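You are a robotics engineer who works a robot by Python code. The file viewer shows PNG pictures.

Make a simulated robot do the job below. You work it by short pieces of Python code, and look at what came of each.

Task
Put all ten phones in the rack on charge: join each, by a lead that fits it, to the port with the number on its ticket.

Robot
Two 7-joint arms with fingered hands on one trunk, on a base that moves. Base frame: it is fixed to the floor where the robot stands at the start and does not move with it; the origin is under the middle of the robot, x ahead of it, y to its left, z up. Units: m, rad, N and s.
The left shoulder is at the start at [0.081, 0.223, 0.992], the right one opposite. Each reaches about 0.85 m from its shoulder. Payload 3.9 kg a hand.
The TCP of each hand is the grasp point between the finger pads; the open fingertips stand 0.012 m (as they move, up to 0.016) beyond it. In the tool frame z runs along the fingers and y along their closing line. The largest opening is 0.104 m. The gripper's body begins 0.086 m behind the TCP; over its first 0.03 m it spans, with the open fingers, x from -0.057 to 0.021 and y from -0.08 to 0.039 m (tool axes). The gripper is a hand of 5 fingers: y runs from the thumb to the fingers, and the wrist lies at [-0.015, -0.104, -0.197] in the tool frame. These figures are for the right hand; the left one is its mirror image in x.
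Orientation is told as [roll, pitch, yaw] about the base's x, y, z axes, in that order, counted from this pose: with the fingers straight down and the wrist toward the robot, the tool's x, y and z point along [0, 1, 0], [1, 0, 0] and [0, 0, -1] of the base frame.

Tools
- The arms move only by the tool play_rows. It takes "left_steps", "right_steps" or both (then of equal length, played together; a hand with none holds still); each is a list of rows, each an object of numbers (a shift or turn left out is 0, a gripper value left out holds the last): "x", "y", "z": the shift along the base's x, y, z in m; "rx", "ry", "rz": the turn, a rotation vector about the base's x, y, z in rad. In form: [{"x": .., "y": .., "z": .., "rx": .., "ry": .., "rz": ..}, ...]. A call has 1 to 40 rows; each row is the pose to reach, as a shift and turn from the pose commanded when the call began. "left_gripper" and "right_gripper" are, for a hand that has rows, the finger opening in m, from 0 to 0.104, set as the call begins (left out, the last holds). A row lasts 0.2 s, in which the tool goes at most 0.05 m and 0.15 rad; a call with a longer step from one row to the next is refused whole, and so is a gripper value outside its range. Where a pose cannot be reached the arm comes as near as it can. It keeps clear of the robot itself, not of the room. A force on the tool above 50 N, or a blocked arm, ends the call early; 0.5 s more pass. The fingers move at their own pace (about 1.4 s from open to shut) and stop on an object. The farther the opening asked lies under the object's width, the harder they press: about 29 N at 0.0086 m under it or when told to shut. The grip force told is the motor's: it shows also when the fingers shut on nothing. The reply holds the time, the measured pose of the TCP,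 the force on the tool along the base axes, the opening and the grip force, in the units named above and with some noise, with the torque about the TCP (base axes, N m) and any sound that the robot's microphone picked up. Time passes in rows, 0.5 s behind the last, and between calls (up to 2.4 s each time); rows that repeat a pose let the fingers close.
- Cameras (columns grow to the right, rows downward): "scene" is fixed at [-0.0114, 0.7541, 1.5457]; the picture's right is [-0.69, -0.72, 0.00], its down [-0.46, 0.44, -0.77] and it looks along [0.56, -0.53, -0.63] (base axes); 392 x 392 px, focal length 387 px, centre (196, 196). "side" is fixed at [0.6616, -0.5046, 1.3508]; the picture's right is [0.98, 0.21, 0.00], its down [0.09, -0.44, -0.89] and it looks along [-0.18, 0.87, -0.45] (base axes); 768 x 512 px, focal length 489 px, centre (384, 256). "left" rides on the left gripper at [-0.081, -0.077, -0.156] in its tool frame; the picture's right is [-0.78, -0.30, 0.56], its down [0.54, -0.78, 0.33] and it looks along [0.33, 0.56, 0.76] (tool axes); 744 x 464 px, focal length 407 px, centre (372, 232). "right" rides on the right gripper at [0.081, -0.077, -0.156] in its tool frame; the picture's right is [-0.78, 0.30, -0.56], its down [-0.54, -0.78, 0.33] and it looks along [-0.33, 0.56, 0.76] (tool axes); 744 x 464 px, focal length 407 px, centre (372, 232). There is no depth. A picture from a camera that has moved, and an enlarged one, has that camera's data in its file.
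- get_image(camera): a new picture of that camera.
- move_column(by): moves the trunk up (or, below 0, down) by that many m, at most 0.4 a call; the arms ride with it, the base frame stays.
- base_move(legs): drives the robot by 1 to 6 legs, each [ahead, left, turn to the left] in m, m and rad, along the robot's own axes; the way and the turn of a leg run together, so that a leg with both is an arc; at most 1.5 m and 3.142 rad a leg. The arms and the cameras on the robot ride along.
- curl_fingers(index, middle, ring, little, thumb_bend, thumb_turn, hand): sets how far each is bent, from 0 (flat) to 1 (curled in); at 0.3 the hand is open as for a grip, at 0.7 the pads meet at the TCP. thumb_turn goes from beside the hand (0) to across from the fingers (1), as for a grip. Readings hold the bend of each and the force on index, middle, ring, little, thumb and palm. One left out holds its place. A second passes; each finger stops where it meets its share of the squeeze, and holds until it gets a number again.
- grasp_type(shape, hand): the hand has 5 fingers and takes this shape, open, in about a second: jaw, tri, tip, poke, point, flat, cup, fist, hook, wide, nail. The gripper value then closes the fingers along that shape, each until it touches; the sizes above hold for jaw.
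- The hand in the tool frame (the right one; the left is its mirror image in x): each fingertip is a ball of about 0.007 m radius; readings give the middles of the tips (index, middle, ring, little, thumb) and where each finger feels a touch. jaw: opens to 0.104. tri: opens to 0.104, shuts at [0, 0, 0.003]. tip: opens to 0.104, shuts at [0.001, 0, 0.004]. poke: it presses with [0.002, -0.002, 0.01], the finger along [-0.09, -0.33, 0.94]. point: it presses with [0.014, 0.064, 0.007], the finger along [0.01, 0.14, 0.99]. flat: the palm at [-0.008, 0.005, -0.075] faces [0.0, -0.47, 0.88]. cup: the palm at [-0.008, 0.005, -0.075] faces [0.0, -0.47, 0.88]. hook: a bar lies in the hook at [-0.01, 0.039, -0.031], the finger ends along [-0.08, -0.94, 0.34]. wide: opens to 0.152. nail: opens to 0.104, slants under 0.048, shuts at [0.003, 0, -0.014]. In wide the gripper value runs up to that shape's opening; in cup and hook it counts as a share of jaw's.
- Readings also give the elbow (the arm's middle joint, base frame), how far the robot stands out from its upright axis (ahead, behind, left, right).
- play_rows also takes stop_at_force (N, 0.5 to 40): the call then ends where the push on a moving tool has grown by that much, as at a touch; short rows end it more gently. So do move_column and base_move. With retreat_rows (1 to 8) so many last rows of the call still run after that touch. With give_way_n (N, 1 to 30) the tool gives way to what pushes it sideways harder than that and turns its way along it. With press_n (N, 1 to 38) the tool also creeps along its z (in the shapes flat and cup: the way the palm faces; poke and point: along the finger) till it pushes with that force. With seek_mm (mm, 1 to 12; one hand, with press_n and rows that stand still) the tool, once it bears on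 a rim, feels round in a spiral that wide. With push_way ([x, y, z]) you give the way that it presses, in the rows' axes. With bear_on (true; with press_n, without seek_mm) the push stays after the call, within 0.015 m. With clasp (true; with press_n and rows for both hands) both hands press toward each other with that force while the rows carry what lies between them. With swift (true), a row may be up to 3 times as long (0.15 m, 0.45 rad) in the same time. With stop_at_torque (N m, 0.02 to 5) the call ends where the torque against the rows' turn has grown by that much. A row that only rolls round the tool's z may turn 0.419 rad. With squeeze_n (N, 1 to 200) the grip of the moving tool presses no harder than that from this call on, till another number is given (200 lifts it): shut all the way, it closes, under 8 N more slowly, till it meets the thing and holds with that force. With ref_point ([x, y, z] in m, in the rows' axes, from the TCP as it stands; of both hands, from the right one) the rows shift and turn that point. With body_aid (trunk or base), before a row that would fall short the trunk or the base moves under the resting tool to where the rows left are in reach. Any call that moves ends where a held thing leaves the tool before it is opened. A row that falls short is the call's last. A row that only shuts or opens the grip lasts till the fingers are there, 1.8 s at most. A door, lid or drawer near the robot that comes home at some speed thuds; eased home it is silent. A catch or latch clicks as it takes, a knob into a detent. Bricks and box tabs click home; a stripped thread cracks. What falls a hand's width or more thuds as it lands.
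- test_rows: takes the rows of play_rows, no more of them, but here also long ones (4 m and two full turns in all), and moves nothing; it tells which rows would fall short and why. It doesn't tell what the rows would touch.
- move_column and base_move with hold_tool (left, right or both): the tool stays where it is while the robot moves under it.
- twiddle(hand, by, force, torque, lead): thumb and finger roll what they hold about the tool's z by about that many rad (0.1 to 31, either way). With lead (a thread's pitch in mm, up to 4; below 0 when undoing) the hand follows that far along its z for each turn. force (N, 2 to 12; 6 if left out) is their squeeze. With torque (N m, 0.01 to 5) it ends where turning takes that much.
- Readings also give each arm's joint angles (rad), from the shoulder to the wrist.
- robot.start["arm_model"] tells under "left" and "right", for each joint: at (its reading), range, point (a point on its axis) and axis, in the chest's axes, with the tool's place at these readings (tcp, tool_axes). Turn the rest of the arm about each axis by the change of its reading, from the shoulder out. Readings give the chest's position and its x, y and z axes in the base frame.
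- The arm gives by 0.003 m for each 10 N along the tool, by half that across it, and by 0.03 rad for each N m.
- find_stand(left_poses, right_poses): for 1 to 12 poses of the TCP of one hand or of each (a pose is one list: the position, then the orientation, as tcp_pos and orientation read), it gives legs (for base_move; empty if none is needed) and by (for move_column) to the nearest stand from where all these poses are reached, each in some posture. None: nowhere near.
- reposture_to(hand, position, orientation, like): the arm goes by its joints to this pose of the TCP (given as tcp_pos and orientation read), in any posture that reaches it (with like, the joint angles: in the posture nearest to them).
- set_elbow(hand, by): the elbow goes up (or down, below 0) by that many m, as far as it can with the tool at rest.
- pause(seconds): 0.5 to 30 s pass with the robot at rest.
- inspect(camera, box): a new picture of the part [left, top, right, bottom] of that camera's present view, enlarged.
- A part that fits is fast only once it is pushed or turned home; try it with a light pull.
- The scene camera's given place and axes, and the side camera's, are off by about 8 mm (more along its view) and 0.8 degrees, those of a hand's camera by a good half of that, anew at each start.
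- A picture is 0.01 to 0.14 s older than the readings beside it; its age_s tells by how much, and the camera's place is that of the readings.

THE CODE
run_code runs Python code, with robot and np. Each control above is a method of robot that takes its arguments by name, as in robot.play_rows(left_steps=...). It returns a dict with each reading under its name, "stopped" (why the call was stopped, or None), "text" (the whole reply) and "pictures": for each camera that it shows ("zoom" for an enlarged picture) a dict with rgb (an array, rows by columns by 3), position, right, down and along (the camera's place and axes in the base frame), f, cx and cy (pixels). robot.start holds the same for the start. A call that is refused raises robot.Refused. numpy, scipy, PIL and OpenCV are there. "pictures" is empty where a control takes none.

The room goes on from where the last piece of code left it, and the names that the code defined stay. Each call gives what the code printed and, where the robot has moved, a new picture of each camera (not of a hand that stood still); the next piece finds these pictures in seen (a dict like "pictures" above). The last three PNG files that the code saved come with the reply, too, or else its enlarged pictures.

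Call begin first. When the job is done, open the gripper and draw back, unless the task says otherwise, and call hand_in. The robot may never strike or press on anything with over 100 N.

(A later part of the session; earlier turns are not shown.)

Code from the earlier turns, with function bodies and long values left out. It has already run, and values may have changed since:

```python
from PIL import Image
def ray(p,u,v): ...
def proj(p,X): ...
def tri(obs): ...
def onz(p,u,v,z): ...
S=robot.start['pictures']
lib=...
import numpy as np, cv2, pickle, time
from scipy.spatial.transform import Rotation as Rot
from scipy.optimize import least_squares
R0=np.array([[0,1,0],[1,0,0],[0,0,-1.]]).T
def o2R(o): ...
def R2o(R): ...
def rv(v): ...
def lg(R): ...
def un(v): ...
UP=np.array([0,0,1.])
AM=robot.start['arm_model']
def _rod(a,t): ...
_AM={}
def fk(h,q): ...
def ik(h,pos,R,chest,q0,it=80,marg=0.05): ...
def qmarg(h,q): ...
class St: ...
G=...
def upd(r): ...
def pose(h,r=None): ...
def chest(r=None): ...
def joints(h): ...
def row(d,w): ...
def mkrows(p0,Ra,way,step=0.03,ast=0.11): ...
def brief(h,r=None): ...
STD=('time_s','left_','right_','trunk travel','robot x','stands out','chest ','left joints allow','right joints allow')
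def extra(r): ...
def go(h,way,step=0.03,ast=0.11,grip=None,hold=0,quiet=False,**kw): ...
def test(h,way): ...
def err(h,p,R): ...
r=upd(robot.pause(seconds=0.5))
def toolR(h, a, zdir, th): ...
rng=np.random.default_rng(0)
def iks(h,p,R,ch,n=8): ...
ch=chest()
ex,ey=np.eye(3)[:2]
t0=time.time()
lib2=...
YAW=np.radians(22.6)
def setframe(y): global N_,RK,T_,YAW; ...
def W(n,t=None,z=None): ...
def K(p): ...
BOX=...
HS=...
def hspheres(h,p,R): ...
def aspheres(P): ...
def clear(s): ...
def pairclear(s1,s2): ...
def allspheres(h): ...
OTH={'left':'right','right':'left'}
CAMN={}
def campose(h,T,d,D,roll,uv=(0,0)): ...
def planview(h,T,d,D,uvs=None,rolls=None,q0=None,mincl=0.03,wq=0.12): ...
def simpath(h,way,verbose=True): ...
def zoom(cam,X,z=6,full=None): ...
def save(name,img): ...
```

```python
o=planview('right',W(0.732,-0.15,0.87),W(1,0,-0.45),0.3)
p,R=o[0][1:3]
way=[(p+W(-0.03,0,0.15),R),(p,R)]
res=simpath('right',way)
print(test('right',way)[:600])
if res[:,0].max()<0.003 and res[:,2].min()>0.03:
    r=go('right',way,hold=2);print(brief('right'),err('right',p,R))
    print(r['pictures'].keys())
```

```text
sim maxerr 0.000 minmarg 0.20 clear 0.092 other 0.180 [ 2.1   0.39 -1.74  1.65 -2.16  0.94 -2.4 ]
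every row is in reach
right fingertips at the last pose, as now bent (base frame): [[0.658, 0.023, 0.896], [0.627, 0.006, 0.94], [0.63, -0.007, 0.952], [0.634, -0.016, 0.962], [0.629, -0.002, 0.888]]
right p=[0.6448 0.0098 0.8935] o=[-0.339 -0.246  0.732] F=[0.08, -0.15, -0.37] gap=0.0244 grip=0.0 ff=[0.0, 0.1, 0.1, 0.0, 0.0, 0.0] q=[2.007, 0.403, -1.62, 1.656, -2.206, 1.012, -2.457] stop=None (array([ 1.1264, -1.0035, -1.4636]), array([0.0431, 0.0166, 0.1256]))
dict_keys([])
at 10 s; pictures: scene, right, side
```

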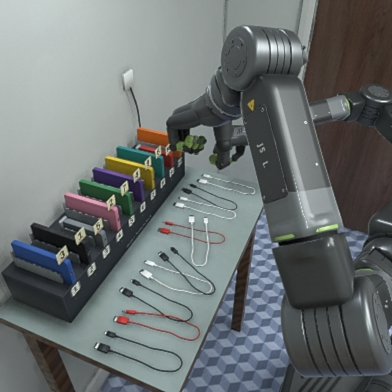

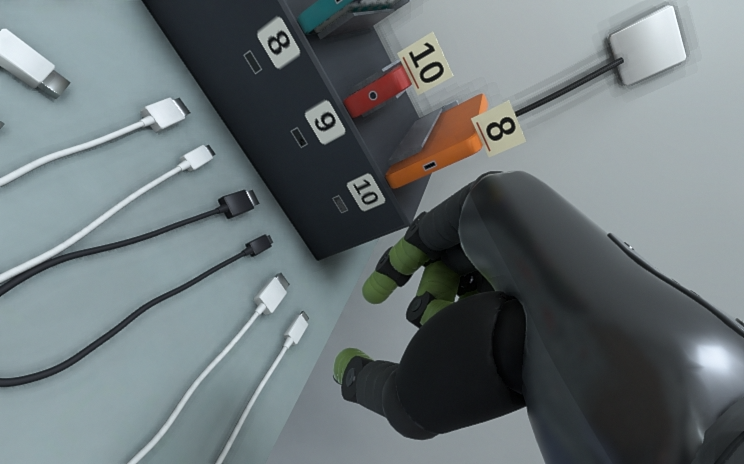

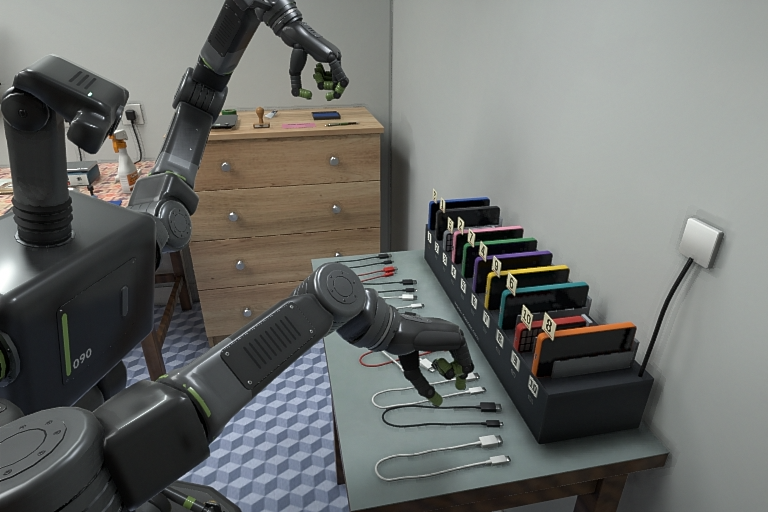

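```python
def zpx(cam,u,v,z=6,size=(744,464)):
    if cam=='side':size=(768,512)
    if cam=='scene':size=(392,392)
    w,hh=size[0]/z,size[1]/z
    l=int(round(np.clip(u-w/2,0,size[0]-w)));t=int(round(np.clip(v-hh/2,0,size[1]-hh)))
    q=robot.inspect(camera=cam,box=[l,t,int(round(l+w)),int(round(t+hh))])['pictures']['zoom'];q['cam']=cam;q['r']=G.r
    return q
def mont(ims,cols=2):
    ims=[i['rgb'] if isinstance(i,dict) else i for i in ims];H=max(i.shape[0] for i in ims);Wd=max(i.shape[1] for i in ims)
    rows=(len(ims)+cols-1)//cols;M=np.zeros((rows*H,cols*Wd,3),np.uint8)
    for k,i in enumerate(ims):M[k//cols*H:k//cols*H+i.shape[0],k%cols*Wd:k%cols*Wd+i.shape[1]]=i
    return M
def crop(q,w=372,h=232,c=None):
    im=q['rgb'];H,Wd=im.shape[:2];u,v=c if c is not None else (Wd//2,H//2);u=int(np.clip(u-w//2,0,Wd-w));v=int(np.clip(v-h//2,0,H-h));return im[v:v+h,u:u+w]
zs=[zpx('right',*uv) for uv in [(310,130),(395,120),(430,165),(185,133),(248,225),(285,310)]]
print({k:v for k,v in zs[0].items() if k not in('rgb','r')},zs[0]['rgb'].shape)
save('a.png',mont(zs))
```

```text
{'position': array([0.4817, 0.0355, 0.9914]), 'right': array([ 0.4361, -0.3432,  0.8318]), 'down': array([-0.1261, -0.9386, -0.3212]), 'along': array([ 0.891 ,  0.0352, -0.4526]), 'f': 2443.6, 'cx': 744.0, 'cy': 847.0, 'age_s': 0.046, 'cam': 'right'} (464, 744, 3)
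at 10 s; pictures: a.png
```

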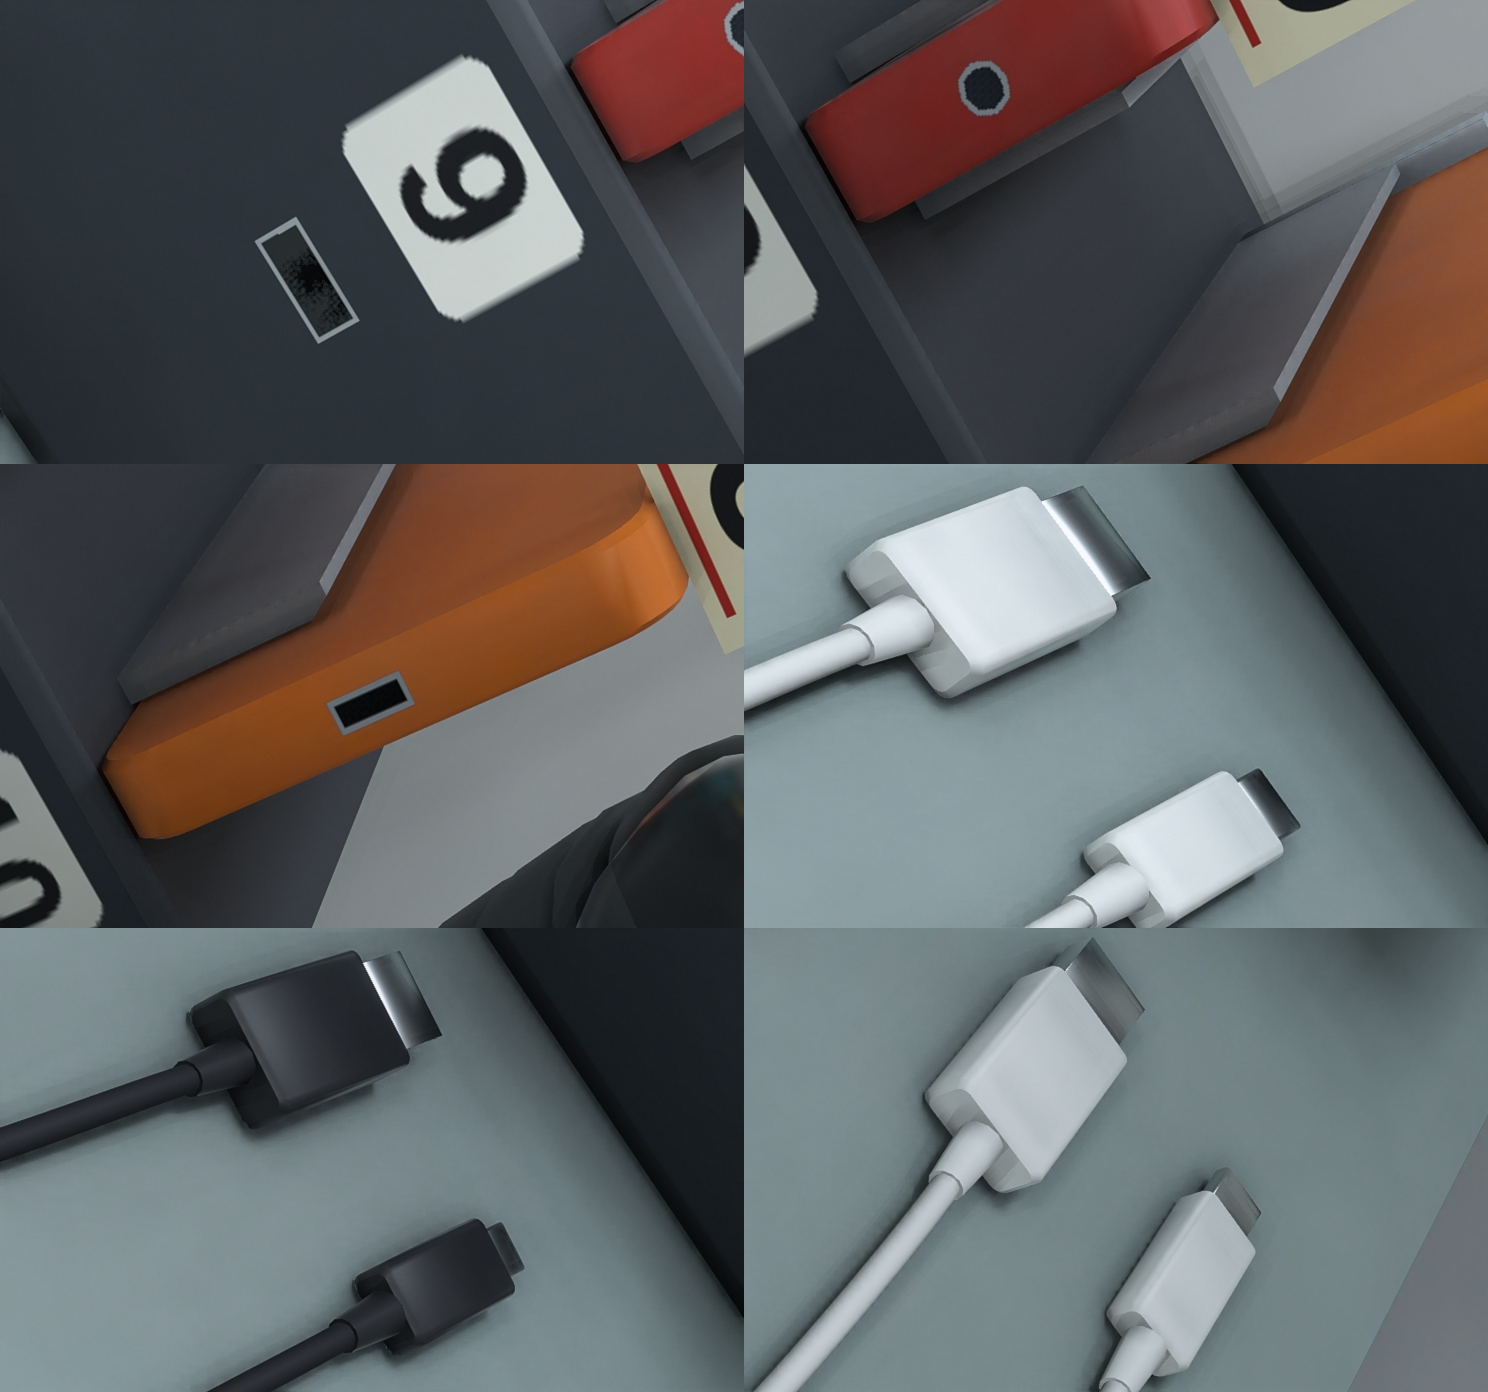

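```python
o=planview('left',W(0.732,0.24,0.87),W(1,0,-0.45),0.32)
p,R=o[0][1:3]
way=[(p+W(-0.03,0,0.15),R),(p,R)]
res=simpath('left',way)
print(test('left',way)[:300])
if res[:,0].max()<0.003 and res[:,2].min()>0.03:
    r=go('left',way,hold=2);print(brief('left'),err('left',p,R))
def rect(q,C,ax,ay,w,h,res=1e-4):
    nx,ny=int(round(w/res)),int(round(h/res))
    U,V=np.meshgrid((np.arange(nx)-(nx-1)/2)*res,(np.arange(ny)-(ny-1)/2)*res)
    X=np.array(C)+U[...,None]*ax+V[...,None]*ay;uv=(proj(q,X)-0.5).astype(np.float32)
    return cv2.remap(q['rgb'],uv[...,0],uv[...,1],cv2.INTER_LINEAR)
def img(cam):
    q=robot.get_image(camera=cam)['pictures'][cam];q['cam']=cam;q['r']=G.r;return q
L=img('left');Rr=img('right')
save('a.png',mont([rect(q,W(0.735,0.06,0.88),-T_,-UP,0.7,0.22,5e-4) for q in (L,Rr)],1))
```

```text
sim maxerr 0.000 minmarg 0.31 clear 0.090 other 0.342 [ 1.02  1.92 -0.52  2.21  1.05 -1.13 -0.02]
every row is in reach
left fingertips at the last pose, as now bent (base frame): [[0.451, 0.516, 0.968], [0.425, 0.505, 1.0], [0.424, 0.509, 1.017], [0.424, 0.51, 1.03], [0.412, 0.527, 0.973]]
left p=[0.4354 0.5331 0.9624] o=[ 0.89   0.073 -0.29 ] F=[-0.43, -0.02, 0.0] gap=0.0262 grip=0.0 ff=[0.0, 0.0, 0.0, 0.0, 0.1, 0.1] q=[0.52, 1.162, 0.483, 2.22, 0.773, -1.773, -0.492] stop=None (array([ 0.1695, -0.4738, -0.5341]), array([-0.0347,  0.183 , -0.0279]))
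at 13 s; pictures: scene, left, side, a.png
```

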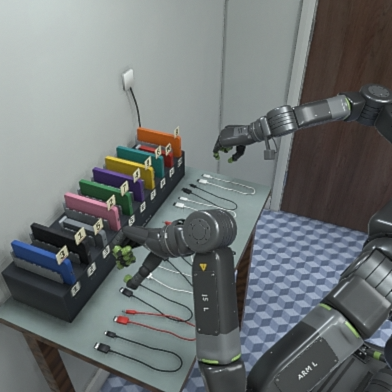

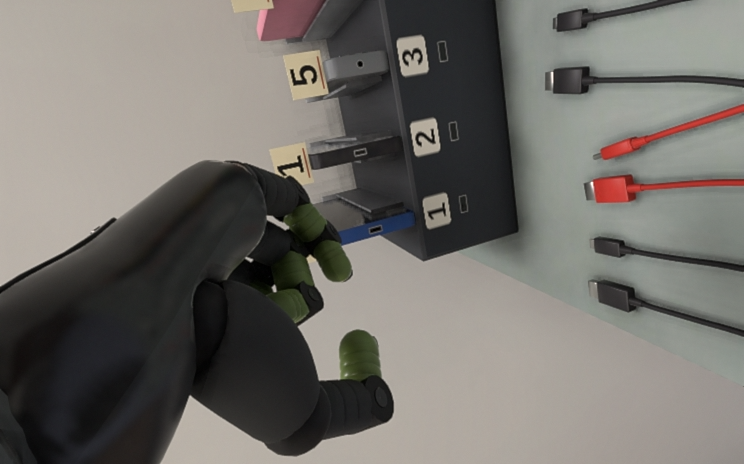

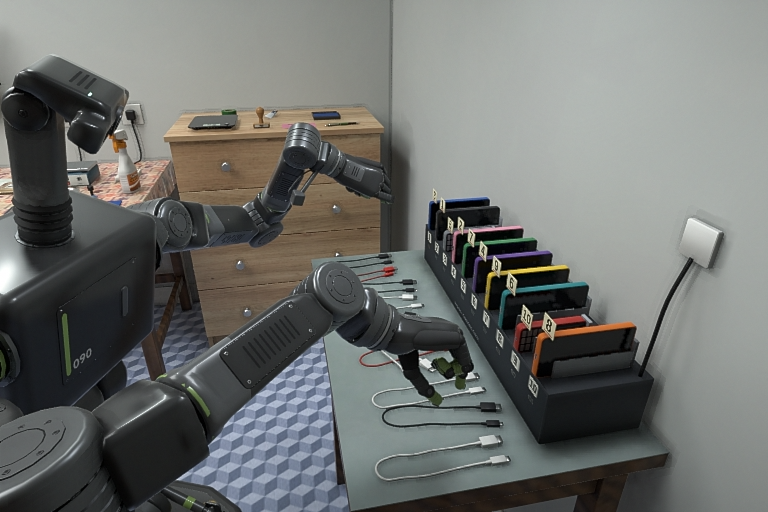

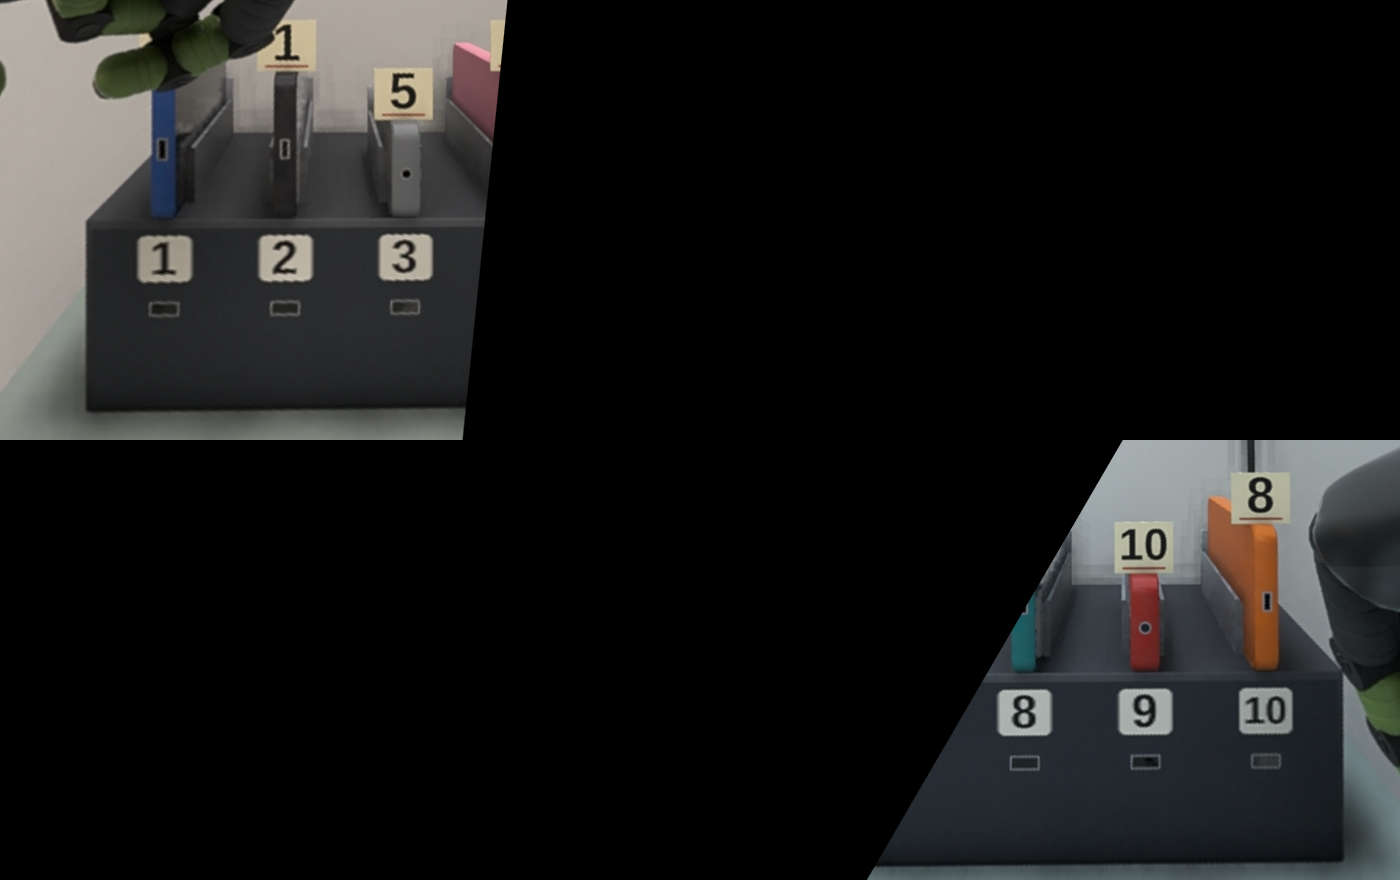

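```python
PORT={i:np.array([0.735,0.3245-0.0605*(i-1),0.8325]) for i in range(1,11)}
SOCK={i:np.array([0.735,0.3245-0.0605*(i-1),0.9 if i in(3,9) else 0.912]) for i in range(1,11)}
DATA=[]
def visible(q,X,m=25):
    d=np.array(X)-q['position']
    if d@q['along']<0.05:return False
    u,v=proj(q,X);H,Wd=q['rgb'].shape[:2]
    if not(m<u<Wd-m and m<v<H-m):return False
    if q['cam']=='right' and u>335 and v>155:return False
    if q['cam']=='left' and u<409 and v>145:return False
    return True
def capture(h):
    upd(robot.pause(seconds=0.5));F=img(h);v=dict(h=h,r=G.r,full=F,z={})
    for kind,D in(('P',PORT),('S',SOCK)):
        for i,k in D.items():
            X=W(k);d=X-F['position']
            if visible(F,X) and un(d)@N_>0.4 and np.linalg.norm(d)<0.5: v['z'][kind,i]=zoom(h,X,full=F)
    DATA.append(v);return v
def moveview(h,T,d,D,lift=0.0,**kw):
    o=planview(h,T,d,D,**kw)
    for a in o[:4]:
        p,R=a[1:3];p0,Ra=pose(h)
        for lf in (lift,0.08):
            way=[(p,R)] if lf==0 else [(p0+W(-0.02,0,lf),Ra),(p+W(-0.02,0,lf),R),(p,R)]
            res=simpath(h,way,False)
            if res[:,0].max()<0.003 and res[:,2].min()>0.03 and res[:,3].min()>0.03 and 'every row' in test(h,way):
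                r=go(h,way,hold=1);e=err(h,p,R);print(h,'view',a[4:6],np.round(e[0],1),r['stopped']);return True
    print('no view');return False
t0=time.time()
capture('left');capture('right')
for t,d,D,rolls in [(-0.16,(1,0.4,-0.6),0.3,[-20,0,20]),(-0.1,(1,-0.4,-0.5),0.3,[-100,-80,-120]),(-0.04,(1,0,-0.3),0.29,[-40,-60]),(0.02,(1,0.5,-0.8),0.3,[0,20,40,-20]),(0.08,(1,0.1,-0.4),0.29,[-80,-60,-100])]:
    if moveview('right',W(0.735,t,0.87),W(*d),D,rolls=np.radians(rolls)):
        v=capture('right');print(list(v['z']))
print(time.time()-t0)
```

```text
right view (0, (-130, -70)) [-2.8  1.5  2.4] None
[('P', 7), ('P', 8), ('P', 9), ('P', 10), ('S', 7), ('S', 8), ('S', 9), ('S', 10)]
right view (-80, (-180, 20)) [-1.   0.4 -1.1] None
[('P', 6), ('P', 7), ('P', 8), ('P', 9), ('P', 10), ('S', 6), ('S', 7), ('S', 8), ('S', 9), ('S', 10)]
right view (-60, (-40, -130)) [-0.2  0.7  1. ] None
[('P', 6), ('P', 7), ('P', 8), ('S', 7), ('S', 8)]
right view (20, (-130, -70)) [ 1.9 -0.3  1.2] None
[('P', 3), ('P', 4), ('P', 5), ('P', 6), ('P', 7), ('S', 4), ('S', 5), ('S', 6), ('S', 7), ('S', 8), ('S', 9), ('S', 10)]
right view (-60, (-130, -70)) [-1.9 -0.8 -2.1] None
[('P', 4), ('P', 5), ('P', 6), ('P', 7), ('P', 8), ('S', 4), ('S', 5)]
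94.60006880760193
at 29 s; pictures: scene, right, side, 101_zoom.png, 102_zoom.png, 103_zoom.png
```

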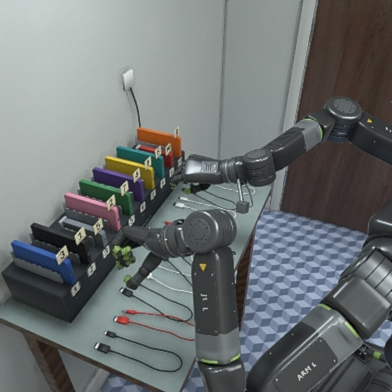

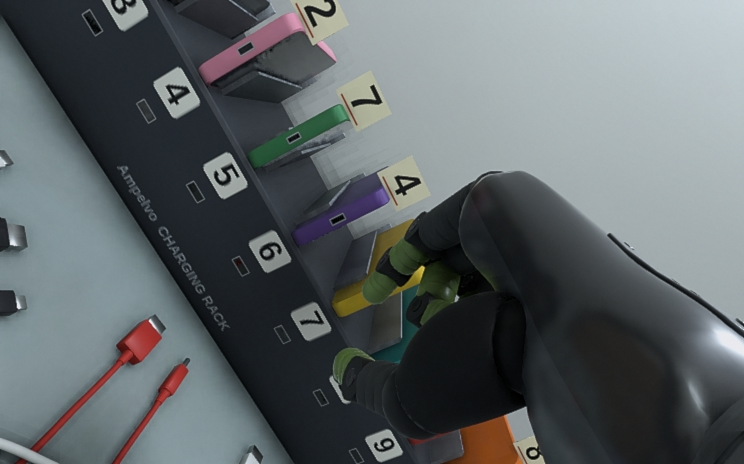

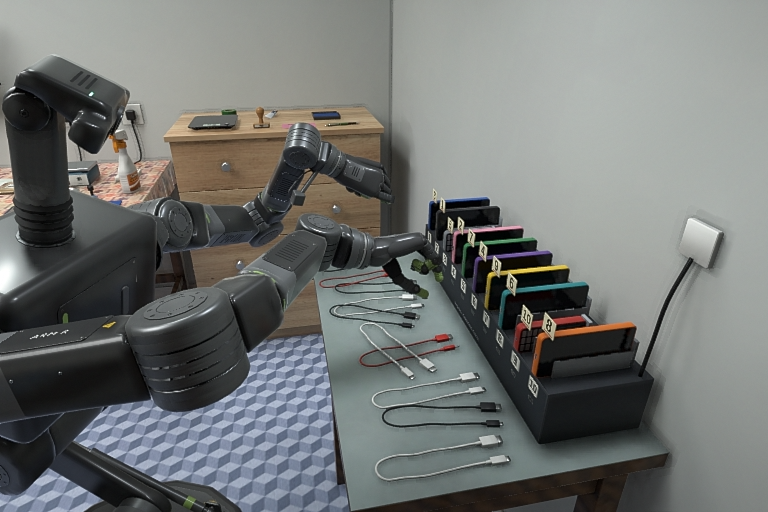

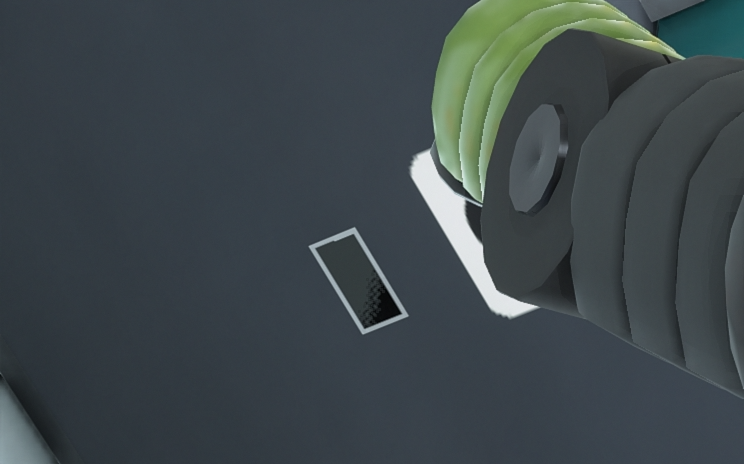

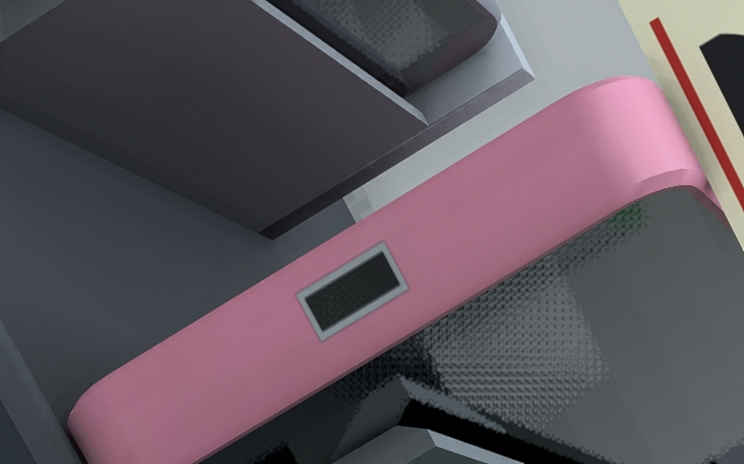

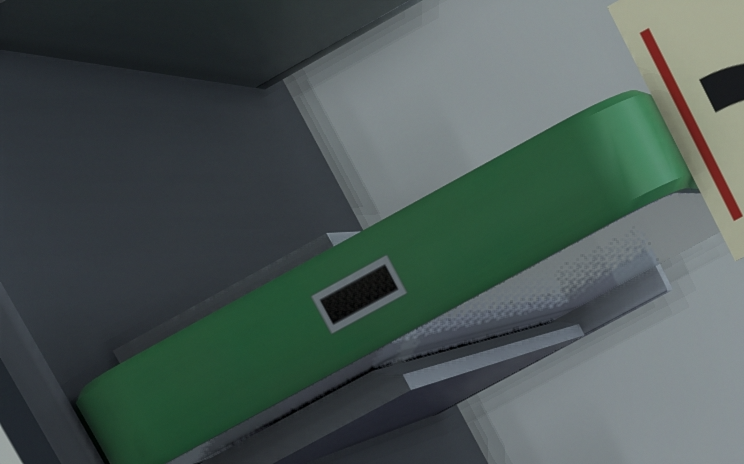

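```python
moveview('right',W(0.735,-0.2,0.9),W(1,0.1,-0.7),0.4,rolls=np.radians([-40,-60,-20]));capture('right')
for t,d,D,rolls in [(0.28,(1,-0.3,-0.6),0.3,[20,40,60]),(0.22,(1,0.4,-0.5),0.3,[100,80,120]),(0.16,(1,0,-0.3),0.29,[40,60,80]),(0.12,(1,-0.5,-0.8),0.3,[0,20,40,-20]),(0.04,(1,-0.2,-0.5),0.29,[80,60,100]),(-0.04,(1,-0.4,-0.6),0.33,[40,60,80])]:
    if moveview('left',W(0.735,t,0.87),W(*d),D,rolls=np.radians(rolls)):
        v=capture('left');print(list(v['z']))
pickle.dump(DATA,open('data.pkl','wb'))
def patch(q,kind,i,w=0.03,h=0.03,res=1e-4):
    return rect(q,W((PORT if kind=='P' else SOCK)[i]),-T_,-UP,w,h,res)
ims=[]
for i in range(1,11):
    c=[(un(W(SOCK[i])-v['full']['position'])@N_,k) for k,v in enumerate(DATA) if ('S',i) in v['z']]
    ims.append(patch(DATA[max(c)[1]]['z']['S',i],'S',i))
save('a.png',mont(ims,5))
```

```text
right view (-20, (-180, 20)) [-0.2  1.5 -0.2] None
left view (60, (40, -130)) [-0.6  1.1  0.7] None
[('P', 1), ('P', 2), ('P', 3), ('S', 1), ('S', 2)]
left view (120, (180, 20)) [-0.8 -0.2 -0.2] None
[('P', 1), ('P', 2), ('P', 3), ('P', 4), ('P', 5), ('S', 1), ('S', 2), ('S', 3), ('S', 4), ('S', 5)]
left view (80, (40, -130)) [ 1.3 -0.3 -1.2] None
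[('P', 1), ('P', 2), ('P', 3), ('P', 4), ('S', 4)]
left view (0, (40, -130)) [-2.8  0.9  0.4] None
[('P', 5), ('P', 6), ('P', 7), ('P', 8), ('P', 9), ('S', 1), ('S', 2), ('S', 3), ('S', 4), ('S', 5)]
left view (60, (40, -130)) [ 2.8 -0.9  0.3] None
[('P', 5), ('P', 6), ('S', 5), ('S', 6)]
left view (80, (180, 20)) [-0.8  2.8 -2.9] None
[('P', 5), ('P', 6), ('P', 7), ('P', 8), ('P', 9), ('P', 10), ('S', 5), ('S', 6), ('S', 7), ('S', 8), ('S', 9), ('S', 10)]
at 49 s; pictures: scene, right, left, side, a.png
```

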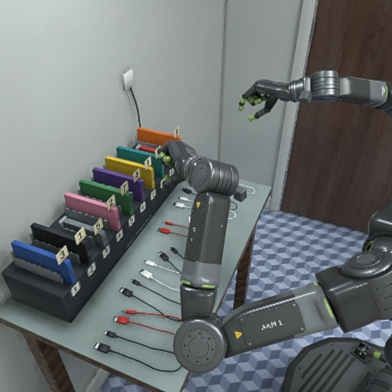

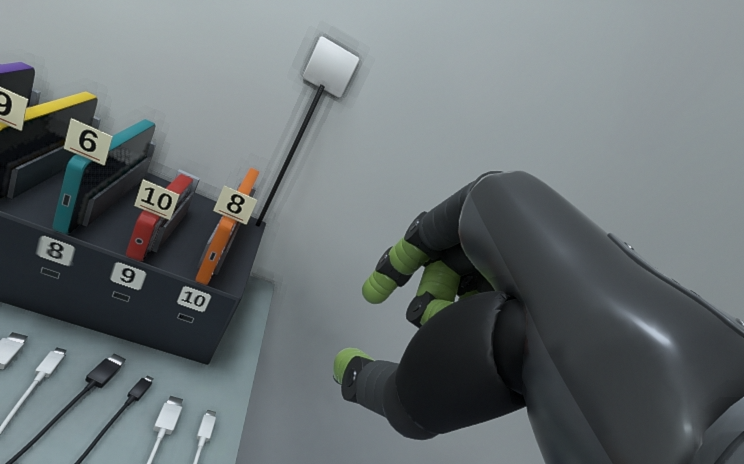

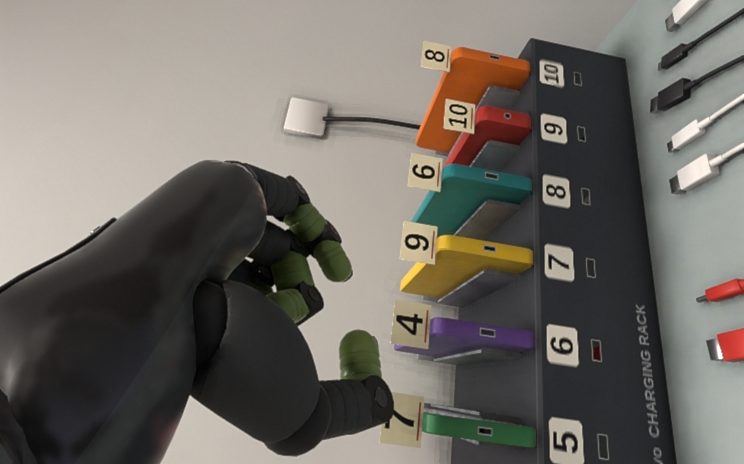

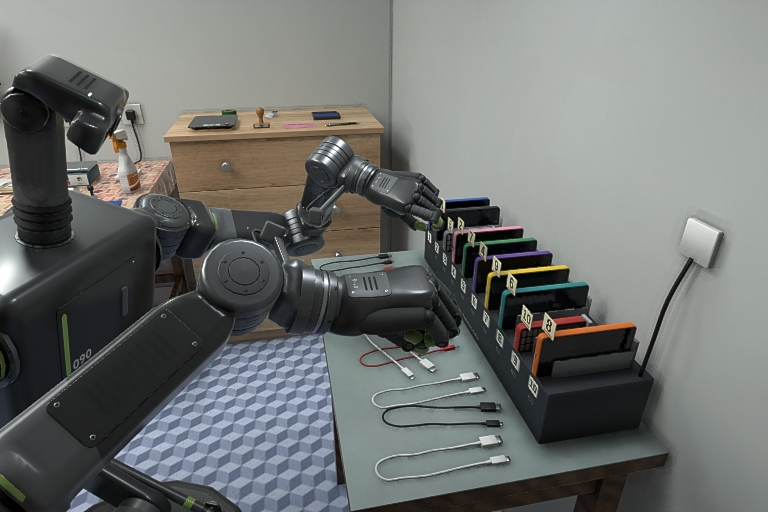

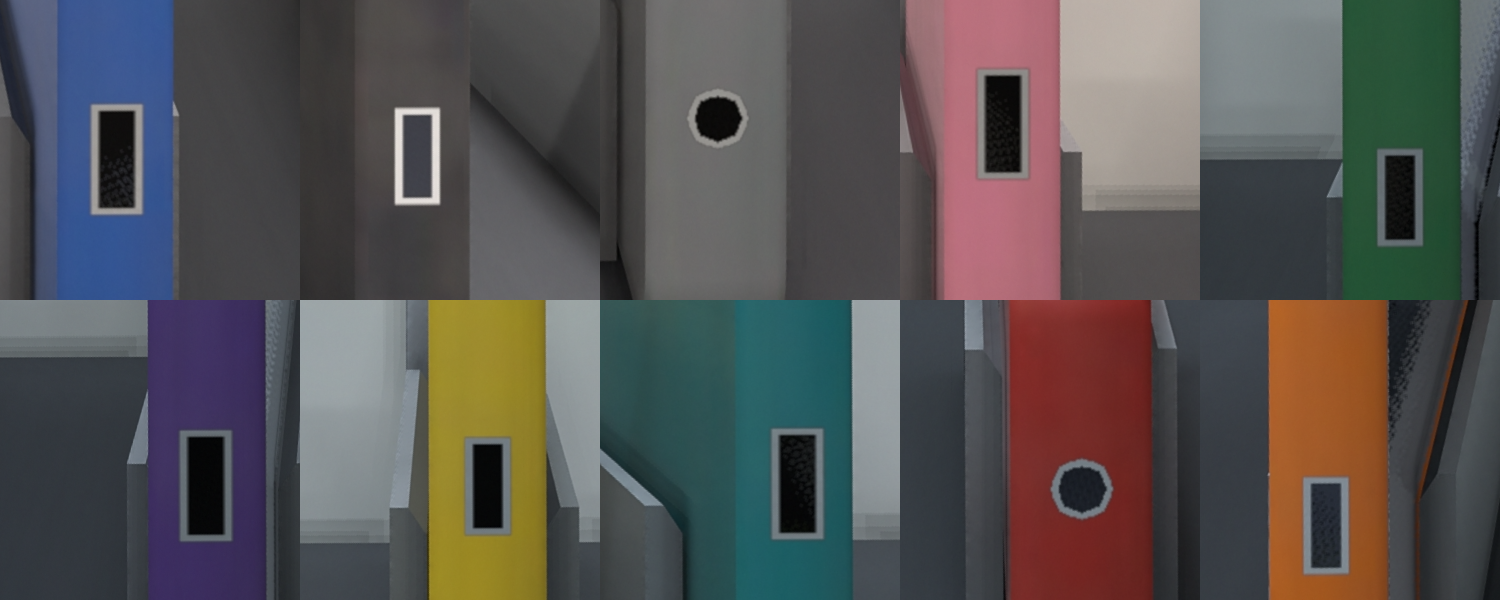

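```python
TYPE={1:'C',2:'M',3:'B',4:'C',5:'M',6:'C',7:'M',8:'C',9:'B',10:'M'}
TICKET={1:3,2:1,3:5,4:2,5:7,6:4,7:9,8:6,9:10,10:8}
DIM={'A':(14.8,7.2),'C':(5.3,11.0),'M':(4.6,9.7),'B':(5.9,5.9)}
def tmpl(ty,res=0.1):
    w,h=DIM[ty];n=int((max(w,h)+2)/res)//2*2+1;U,V=np.meshgrid((np.arange(n)-(n-1)/2)*res,(np.arange(n)-(n-1)/2)*res)
    d=np.hypot(U,V)-w/2 if ty=='B' else np.maximum(np.abs(U)-w/2,np.abs(V)-h/2)
    rim=(d<-0.08)&(d>-0.62);inn=(d<-0.85)&(d>-1.5);out=(d>0.15)&(d<0.7)
    return rim,inn,out
def detect(q,kind,i,C=None,size=0.04):
    ty='A' if kind=='P' else TYPE[i];C=W((PORT if kind=='P' else SOCK)[i]) if C is None else C
    P=rect(q,C,-T_,-UP,size,size,1e-4).astype(np.float32);g=P.min(2);mx=P.max(2)
    rim,inn,out=tmpl(ty);f=lambda im,m:cv2.filter2D(im,-1,(m/m.sum()).astype(np.float32))
    mr=f(g,rim);sr=np.sqrt(np.maximum(f(g*g,rim)-mr**2,0))
    s=mr-f(g,inn)-sr
    if kind=='P':s=np.minimum(s,mr-f(g,out)-sr)
    b=70;s[:b]=s[-b:]=-99;s[:,:b]=s[:,-b:]=-99
    y,x=np.unravel_index(s.argmax(),s.shape);w=np.maximum(s[y-5:y+6,x-5:x+6]-0.8*s[y,x],0)+1e-9
    yy,xx=np.mgrid[-5:6,-5:6];x2=x+(w*xx).sum()/w.sum();y2=y+(w*yy).sum()/w.sum();n=P.shape[0]
    X=C-T_*(x2-(n-1)/2)*1e-4-UP*(y2-(n-1)/2)*1e-4
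    return X,s[y,x]
OBS=[]
for k,v in enumerate(DATA):
    o=[]
    for (kind,i),q in v['z'].items():
        X,s=detect(q,kind,i);o.append((kind+str(i),int(s)))
        if s>25:OBS.append((k,kind,i,proj(q,X),q))
    print(k,v['h'],o)
def corr(q,c):
    # c: 6-vector mount error in the camera's axes
    Rc=np.array([q['right'],q['down'],q['along']]).T;U,s,Vt=np.linalg.svd(Rc);Rc=U@Vt;R2=Rc@rv(c[3:6]);o=dict(q)
    o.update(position=q['position']+Rc@c[:3],right=R2[:,0],down=R2[:,1],along=R2[:,2]);return o
keys=[(k,i) for k in 'PS' for i in range(1,11)]
def resid(x,perview=False):
    c={'left':x[:6],'right':x[6:12]};P=x[12:72].reshape(20,3);r=[]
    for k,kind,i,uv,q in OBS:
        qq=corr(q,c[DATA[k]['h']])
        if perview: 
            e=x[72+6*k:78+6*k];qq=corr(qq,e)
        X=W(P[keys.index((kind,i))]);r+=list((proj(qq,X)-uv)/q['f']*np.linalg.norm(X-q['position'])*1000)
    if perview: r+=list(x[72:]/np.tile([5e-4]*3+[1.5e-3]*3,len(DATA))*0.05)
    return np.array(r)
x0=np.r_[np.zeros(12),np.array([(PORT if k=='P' else SOCK)[i] for k,i in keys]).ravel()]
sol=least_squares(resid,x0,loss='soft_l1',f_scale=0.5,x_scale=1e-3)
print(sol.x[:12].reshape(2,6)*1000);print(sol.x[12:].reshape(20,3))
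rr=resid(sol.x).reshape(-1,2)
for k in range(len(DATA)):
    m=[j for j,o in enumerate(OBS) if o[0]==k];print(k,DATA[k]['h'],np.round(rr[m].mean(0),2),np.round(rr[m].std(0),2))
```

```text
0 left [('P1', 75), ('P2', 95), ('P3', 76), ('S3', 111)]
1 right [('P8', 79), ('P9', 71), ('S9', 69)]
2 right [('P7', 82), ('P8', 71), ('P9', 73), ('P10', 77), ('S7', 127), ('S8', 106), ('S9', 82), ('S10', 81)]
3 right [('P6', 53), ('P7', 67), ('P8', 70), ('P9', 72), ('P10', 57), ('S6', 78), ('S7', 66), ('S8', 66), ('S9', 81), ('S10', 89)]
4 right [('P6', 76), ('P7', 78), ('P8', 72), ('S7', 96), ('S8', 81)]
5 right [('P3', 0), ('P4', 0), ('P5', 53), ('P6', 53), ('P7', 66), ('S4', 0), ('S5', 98), ('S6', 80), ('S7', 80), ('S8', 65), ('S9', 72), ('S10', 83)]
6 right [('P4', 71), ('P5', 78), ('P6', 81), ('P7', 69), ('P8', 81), ('S4', 76), ('S5', 75)]
7 right [('P8', 81), ('P9', 75), ('P10', 87), ('S8', 87), ('S9', 87), ('S10', 68)]
8 left [('P1', 83), ('P2', 65), ('P3', 62), ('S1', 111), ('S2', 124)]
9 left [('P1', 70), ('P2', 71), ('P3', 85), ('P4', 76), ('P5', 68), ('S1', 93), ('S2', 165), ('S3', 74), ('S4', 66), ('S5', 92)]
10 left [('P1', 79), ('P2', 82), ('P3', 82), ('P4', 83), ('S4', 100)]
11 left [('P5', 80), ('P6', 79), ('P7', 64), ('P8', 68), ('P9', 55), ('S1', 77), ('S2', 117), ('S3', 76), ('S4', 85), ('S5', 109)]
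12 left [('P5', 68), ('P6', 56), ('S5', 104), ('S6', 114)]
13 left [('P5', 59), ('P6', 53), ('P7', 50), ('P8', 41), ('P9', 33), ('P10', 0), ('S5', 90), ('S6', 90), ('S7', 65), ('S8', 76), ('S9', 91), ('S10', 62)]
[[ 5.277   1.126  -1.5474 17.6904 -0.9344 -1.3169]
 [-2.9852 -2.8843 -0.2268 13.3008  9.0016  5.0623]]
[[ 0.7313  0.3226  0.8304]
 [ 0.7316  0.2626  0.8307]
 [ 0.7318  0.2026  0.8311]
 [ 0.7308  0.1426  0.8316]
 [ 0.7337  0.0832  0.8313]
 [ 0.7345  0.0234  0.8315]
 [ 0.736  -0.0371  0.8312]
 [ 0.7362 -0.097   0.8315]
 [ 0.7366 -0.1569  0.8318]
 [ 0.7375 -0.2167  0.8319]
 [ 0.7271  0.3233  0.9103]
 [ 0.7272  0.2632  0.9107]
 [ 0.7281  0.2034  0.8982]
 [ 0.7287  0.1432  0.9111]
 [ 0.729   0.0836  0.9118]
 [ 0.73    0.0239  0.9121]
 [ 0.7318 -0.0366  0.9118]
 [ 0.7316 -0.0967  0.912 ]
 [ 0.7319 -0.1566  0.8999]
 [ 0.7321 -0.2166  0.9125]]
0 left [ 0.57 -0.38] [0.45 0.26]
1 right [-0.48  0.57] [0.11 0.3 ]
2 right [-0.35  0.23] [0.09 0.28]
3 right [-0.2  -0.82] [0.37 0.99]
4 right [0.16 0.18] [0.21 0.2 ]
5 right [0.88 0.24] [0.52 0.32]
6 right [-0.2  -0.29] [0.51 0.3 ]
7 right [ 0.29 -0.19] [0.17 0.18]
8 left [0.53 0.43] [0.23 0.14]
9 left [-1.31  0.38] [0.61 0.43]
10 left [-0.07  0.31] [0.17 0.18]
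11 left [ 0.16 -0.39] [0.18 0.17]
12 left [-0.24 -0.99] [0.21 0.1 ]
13 left [0.33 0.11] [0.76 0.27]
at 49 s; pictures: none, as the robot has not moved
```

```python
for k in (3,9,13):
    v=DATA[k];h=v['h'];ps=np.array([q['position'] for q in v['z'].values()]);al=np.array([q['along'] for q in v['z'].values()])
    p0,Ra=pose(h,v['r']);q=v['full'];Rc=np.array([q['right'],q['down'],q['along']]).T
    print(k,ps.std(0)*1000,al.std(0)*1000,Ra.T@(q['position']-p0),lg(Ra.T@Rc@CAMN[h][1].T)*1000)
for v in DATA:
    h=v['h'];r=v['r'];x,R,P,A=fk(h,np.array(r[h+'_joint angles']));cp,cR=chest(r);p0,Ra=pose(h,r);q=v['full']
    print(h,np.round((cR@x+cp-p0)*1000,1),np.round(lg(cR@R@Ra.T)*1000,1),Ra.T@(q['position']-p0),cp,r['robot x, y, heading'])
def model(x):
    n0,t0,z0,yaw,dn,dz,dzb,dt=x[:8];P={}
    for i in range(1,11):
        s=-0.06*(i-5.5);b=np.array([n0-np.sin(yaw)*s,t0+np.cos(yaw)*s,z0]);P['P',i]=b
        P['S',i]=b+[dn,dt,dzb if TYPE[i]=='B' else dz]
    return P
def resid2(x,dist=True,perview=False):
    P=model(x);c={'left':x[8:14],'right':x[14:20]};dd={'left':x[20:22],'right':x[22:24]};r=[]
    for k,kind,i,uv,q in OBS:
        h=DATA[k]['h'];qq=corr(q,c[h])
        if perview:qq=corr(qq,x[24+6*k:30+6*k])
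        X=W(P[kind,i]);m=(proj(qq,X)-[q['cx'],q['cy']])/q['f']
        if dist:m=m*(1+dd[h][0]+dd[h][1]*(m@m))
        r+=list((m-(uv-[q['cx'],q['cy']])/q['f'])*np.linalg.norm(X-q['position'])*1000)
    if not dist:r+=list(x[20:24]*1000)
    if perview: r+=list(x[24:]/np.tile([1e-3]*3+[3e-3]*3,len(DATA))*0.05)
    return np.array(r)
x0=np.r_[0.734,0.053,0.831,0,-0.004,0.08,0.068,0,np.zeros(16)]
for dist,pv in[(False,False),(True,False),(False,True),(True,True)]:
    s2=least_squares(resid2,np.r_[x0,np.zeros(6*len(DATA) if pv else 0)],args=(dist,pv),loss='soft_l1',f_scale=0.5,x_scale=1e-3,max_nfev=25)
    rr=s2.fun[:2*len(OBS)];print(dist,pv,'rms',np.sqrt((rr**2).mean()),s2.x[:8],s2.x[8:20]*1000,s2.x[20:24])
    if pv:print(np.round(s2.x[24:].reshape(-1,6)*1000,1))
```

```text
3 [0. 0. 0.] [0. 0. 0.] [ 0.0807 -0.077  -0.1557] [-0.4573 -2.3029  1.8297]
9 [0. 0. 0.] [0. 0. 0.] [-0.0841 -0.0786 -0.1549] [-3.8688 -0.9937 -0.7674]
13 [0. 0. 0.] [0. 0. 0.] [-0.082  -0.0778 -0.1541] [-2.7861 -0.2789  1.4968]
left [-2.9 -2.8  1.6] [ 0.9 -1.1 -0.3] [-0.0824 -0.0801 -0.1554] [0.0433 0.0004 1.0014] [-0.0008, 0.0024, -0.004]
right [-2.1 -2.8  1.6] [ 1.2 -2.  -2. ] [ 0.0814 -0.0773 -0.1568] [0.0433 0.0004 1.0014] [-0.0008, 0.0024, -0.004]
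right [-1.8 -3.  -0.1] [0.9 1.8 1. ] [ 0.0804 -0.0773 -0.1566] [ 0.0434 -0.      1.0014] [-0.0008, 0.0024, -0.004]
right [-1.  -0.5  0.9] [3.1 1.  1.3] [ 0.0807 -0.077  -0.1557] [0.0446 0.0028 1.0015] [-0.0008, 0.0024, -0.004]
right [0.2 0.  1. ] [ 3.6 -0.7  1.2] [ 0.0811 -0.077  -0.1557] [0.0446 0.0024 1.0015] [-0.0008, 0.0024, -0.004]
right [-1.  -1.4  1.9] [ 3.6 -1.5  0.3] [ 0.0809 -0.0784 -0.1562] [0.0447 0.0023 1.0015] [-0.0008, 0.0024, -0.004]
right [ 0.7 -2.2  2.2] [ 2.1 -0.1 -0.8] [ 0.0799 -0.0769 -0.1567] [0.0446 0.0029 1.0015] [-0.0008, 0.0024, -0.004]
right [-0.7 -4.   2.1] [ 2.1 -2.8 -1.1] [ 0.0804 -0.0783 -0.1563] [0.0441 0.0003 1.0022] [-0.0008, 0.0024, -0.004]
left [-0.9 -3.1  2.4] [2.2 0.9 1.1] [-0.0827 -0.0774 -0.1542] [0.0442 0.0006 1.0022] [-0.0008, 0.0024, -0.004]
left [-0.9 -1.9  2.2] [-0.2 -2.2 -3.3] [-0.0841 -0.0786 -0.1549] [0.0445 0.0006 1.0018] [-0.0008, 0.0024, -0.004]
left [-1.1 -1.5  2.4] [ 1.4 -3.2 -0.6] [-0.0821 -0.0788 -0.1545] [0.044  0.0008 1.0017] [-0.0008, 0.0024, -0.004]
left [-1.8 -0.6  1.3] [ 4.2 -2.5 -1. ] [-0.0797 -0.0779 -0.1534] [0.0426 0.0014 1.0014] [-0.0008, 0.0024, -0.004]
left [-3.2 -1.1  1.5] [ 4.4 -1.4  1.8] [-0.0818 -0.0801 -0.1545] [0.043  0.0011 1.0013] [-0.0008, 0.0024, -0.004]
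left [-1.4 -1.7  0.2] [ 2.7 -0.7  0.8] [-0.082  -0.0778 -0.1541] [0.0432 0.0009 1.0013] [-0.0008, 0.0024, -0.004]
False False rms 0.7472748604534282 [ 0.7345  0.053   0.8311  0.0146 -0.0049  0.0807  0.0683  0.0003] [ 5.9236  0.426  -2.0521 15.1623 -3.7918 -0.3267 -3.072  -2.9436  0.2845 13.2029  8.7768  5.0272] [0. 0. 0. 0.]
True False rms 0.6965796242702263 [ 0.7345  0.0529  0.831   0.0145 -0.0048  0.0807  0.0683  0.0002] [  8.0351  -0.6941   5.126   11.3968 -11.5062  -0.8553  -1.2946  -4.745   -7.7524   6.4814   2.1055   5.6252] [-0.0288 -0.001   0.0332 -0.004 ]
False True rms 0.00944667363022477 [ 0.7348  0.0532  0.8312  0.011  -0.004   0.0805  0.068  -0.    ] [ 4.9649 -2.1971 -1.371   7.6441 -1.7844  0.0273  0.3275 -5.4153  1.2794  6.3122 -1.5932  2.4077] [-0. -0. -0.  0.]
[[ 0.2 -0.   0.6  0.8  0.4  0.2]
 [-0.6  0.1 -0.  -1.1 -1.  -0.5]
 [ 0.   0.3  0.4 -0.3 -1.5 -0.4]
 [-0.2 -0.6 -1.  -0.2 -0.8  0.1]
 [-0.3  0.   0.3 -0.5  0.5 -0.9]
 [ 0.7  0.2  0.6  0.5  0.5  0.8]
 [-0.3  0.2 -0.   1.1  0.1 -0.6]
 [ 0.6 -0.2 -0.3  0.5  2.2  1.4]
 [-0.2  0.4 -0.8 -0.4 -0.5  1.2]
 [-1.2  1.   0.8  0.4 -0.   0.4]
 [-0.1  0.2  0.2 -1.  -0.8  1. ]
 [ 0.3 -0.4 -1.   0.8  0.6 -1.2]
 [ 0.2 -0.8  0.3  0.9  0.1 -0.4]
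 [ 0.8 -0.3 -0.1 -1.6  0.1 -1.2]]
True True rms 0.009259515605856436 [ 0.7347  0.0532  0.8312  0.0109 -0.004   0.0805  0.068  -0.    ] [ 4.9261 -2.1721 -1.5563  7.7394 -1.6976  0.072   0.2916 -5.3686  1.4403  6.4123 -1.3993  2.4735] [ 0.0006 -0.     -0.0009 -0.    ]
[[ 0.2 -0.   0.6  0.7  0.3  0.2]
 [-0.6  0.1 -0.  -1.2 -0.9 -0.5]
 [-0.   0.3  0.4 -0.3 -1.4 -0.4]
 [-0.1 -0.6 -1.  -0.1 -0.9  0.1]
 [-0.3 -0.   0.3 -0.6  0.5 -0.9]
 [ 0.7  0.2  0.6  0.4  0.5  0.8]
 [-0.3  0.2  0.   1.2  0.1 -0.7]
 [ 0.7 -0.2 -0.3  0.6  2.2  1.4]
 [-0.2  0.5 -0.8 -0.4 -0.5  1.2]
 [-1.2  0.9  0.8  0.4 -0.   0.4]
 [-0.1  0.2  0.2 -1.1 -0.8  0.9]
 [ 0.3 -0.4 -1.   0.9  0.7 -1.1]
 [ 0.2 -0.8  0.3  1.   0.1 -0.4]
 [ 0.8 -0.3 -0.2 -1.5  0.2 -1.2]]
at 49 s; pictures: none, as the robot has not moved
```

```python
s2=least_squares(resid2,np.r_[x0,np.zeros(6*len(DATA))],args=(False,True),loss='soft_l1',f_scale=0.5,x_scale=1e-3,max_nfev=40)
CAL={'left':s2.x[8:14].copy(),'right':s2.x[14:20].copy()}
Cw=W(s2.x[:3]);setframe(YAW+s2.x[3]);Ck=K(Cw);print(np.degrees(YAW),Ck,CAL)
for i in range(1,11):
    PORT[i]=Ck+[0,-0.06*(i-5.5),0];SOCK[i]=PORT[i]+[-0.004,0,0.068 if TYPE[i]=='B' else 0.0805]
NF=Ck[0];TC=Ck[1]
BOX[:]=[([0.445,TC-0.37,0.0],[0.93,TC+0.37,0.782]),([NF,TC-0.31,0.775],[0.91,TC+0.31,0.876]),([NF-0.005,TC-0.29,0.87],[0.91,TC+0.29,0.98]),([0.93,-3,0],[2,3,3])]
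# camera place relative to FK of joint readings
for v in DATA:
    h=v['h'];r=v['r'];x,R,P,A=fk(h,np.array(r[h+'_joint angles']));cp,cR=chest(r);q=v['full'];Rc=np.array([q['right'],q['down'],q['along']]).T
    print(h,np.round((cR@R).T@(q['position']-cR@x-cp)*1000,1),np.round(lg((cR@R).T@Rc@CAMN[h][1].T)*1000,1))
r=upd(robot.play_rows(left_steps=[{}]*2,right_steps=[{}]*2,left_gripper=0.014,right_gripper=0.014))
print(r['left_fingertips'],r['right_fingertips'],r['left_finger_gap'],r['right_finger_gap'])
a=zpx('left',355,300,4);b=zpx('right',365,320,4)
save('a.png',mont([a,b]))
```

```text
23.231069472534905 [0.7353 0.0451 0.8312] {'left': array([ 0.005 , -0.0022, -0.0014,  0.0076, -0.0018,  0.    ]), 'right': array([ 0.0003, -0.0054,  0.0013,  0.0063, -0.0016,  0.0024])}
left [ -81.   -77.9 -151.9] [-1.3 -1.5  0.7]
right [  82.5  -74.3 -154.9] [ 1.8 -1.9 -0.2]
right [  82.3  -75.1 -154.5] [-0.9 -4.9  1.7]
right [  81.6  -76.4 -154.3] [ 0.8 -5.3  0.6]
right [  81.9  -77.1 -155. ] [ 2.2 -2.8 -1.1]
right [  81.2  -77.  -153.7] [ 1.8 -7.3  1.3]
right [  82.7  -76.8 -155.4] [ 2.8 -2.2  0.1]
right [  83.5  -77.5 -153.2] [ 4.9 -2.  -1.4]
left [ -80.1  -77.8 -151. ] [-1.4 -3.1 -1.1]
left [ -85.   -77.9 -152.5] [-0.1 -2.2 -0.2]
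left [ -82.1  -78.2 -151.9] [-0.2 -4.4 -0.4]
left [ -78.6  -75.4 -152.7] [ 0.5 -0.5 -3.1]
left [ -80.2  -77.4 -152.4] [ 0.2 -3.2  0.2]
left [ -80.2  -78.3 -152.7] [-3.8 -2.7  0.3]
[[-0.003, 0.014, -0.0141], [0.0096, -0.0038, -0.047], [0.0249, -0.0067, -0.0555], [0.0356, -0.0086, -0.0607], [-0.0036, -0.0153, -0.0153]] [[0.0005, 0.0145, 0.004], [-0.0082, -0.0038, -0.0479], [-0.025, -0.0072, -0.0559], [-0.0358, -0.0081, -0.0626], [0.0002, -0.0137, 0.0031]] 0.0133 0.0137
at 50 s; pictures: scene, right, left, side, a.png
```

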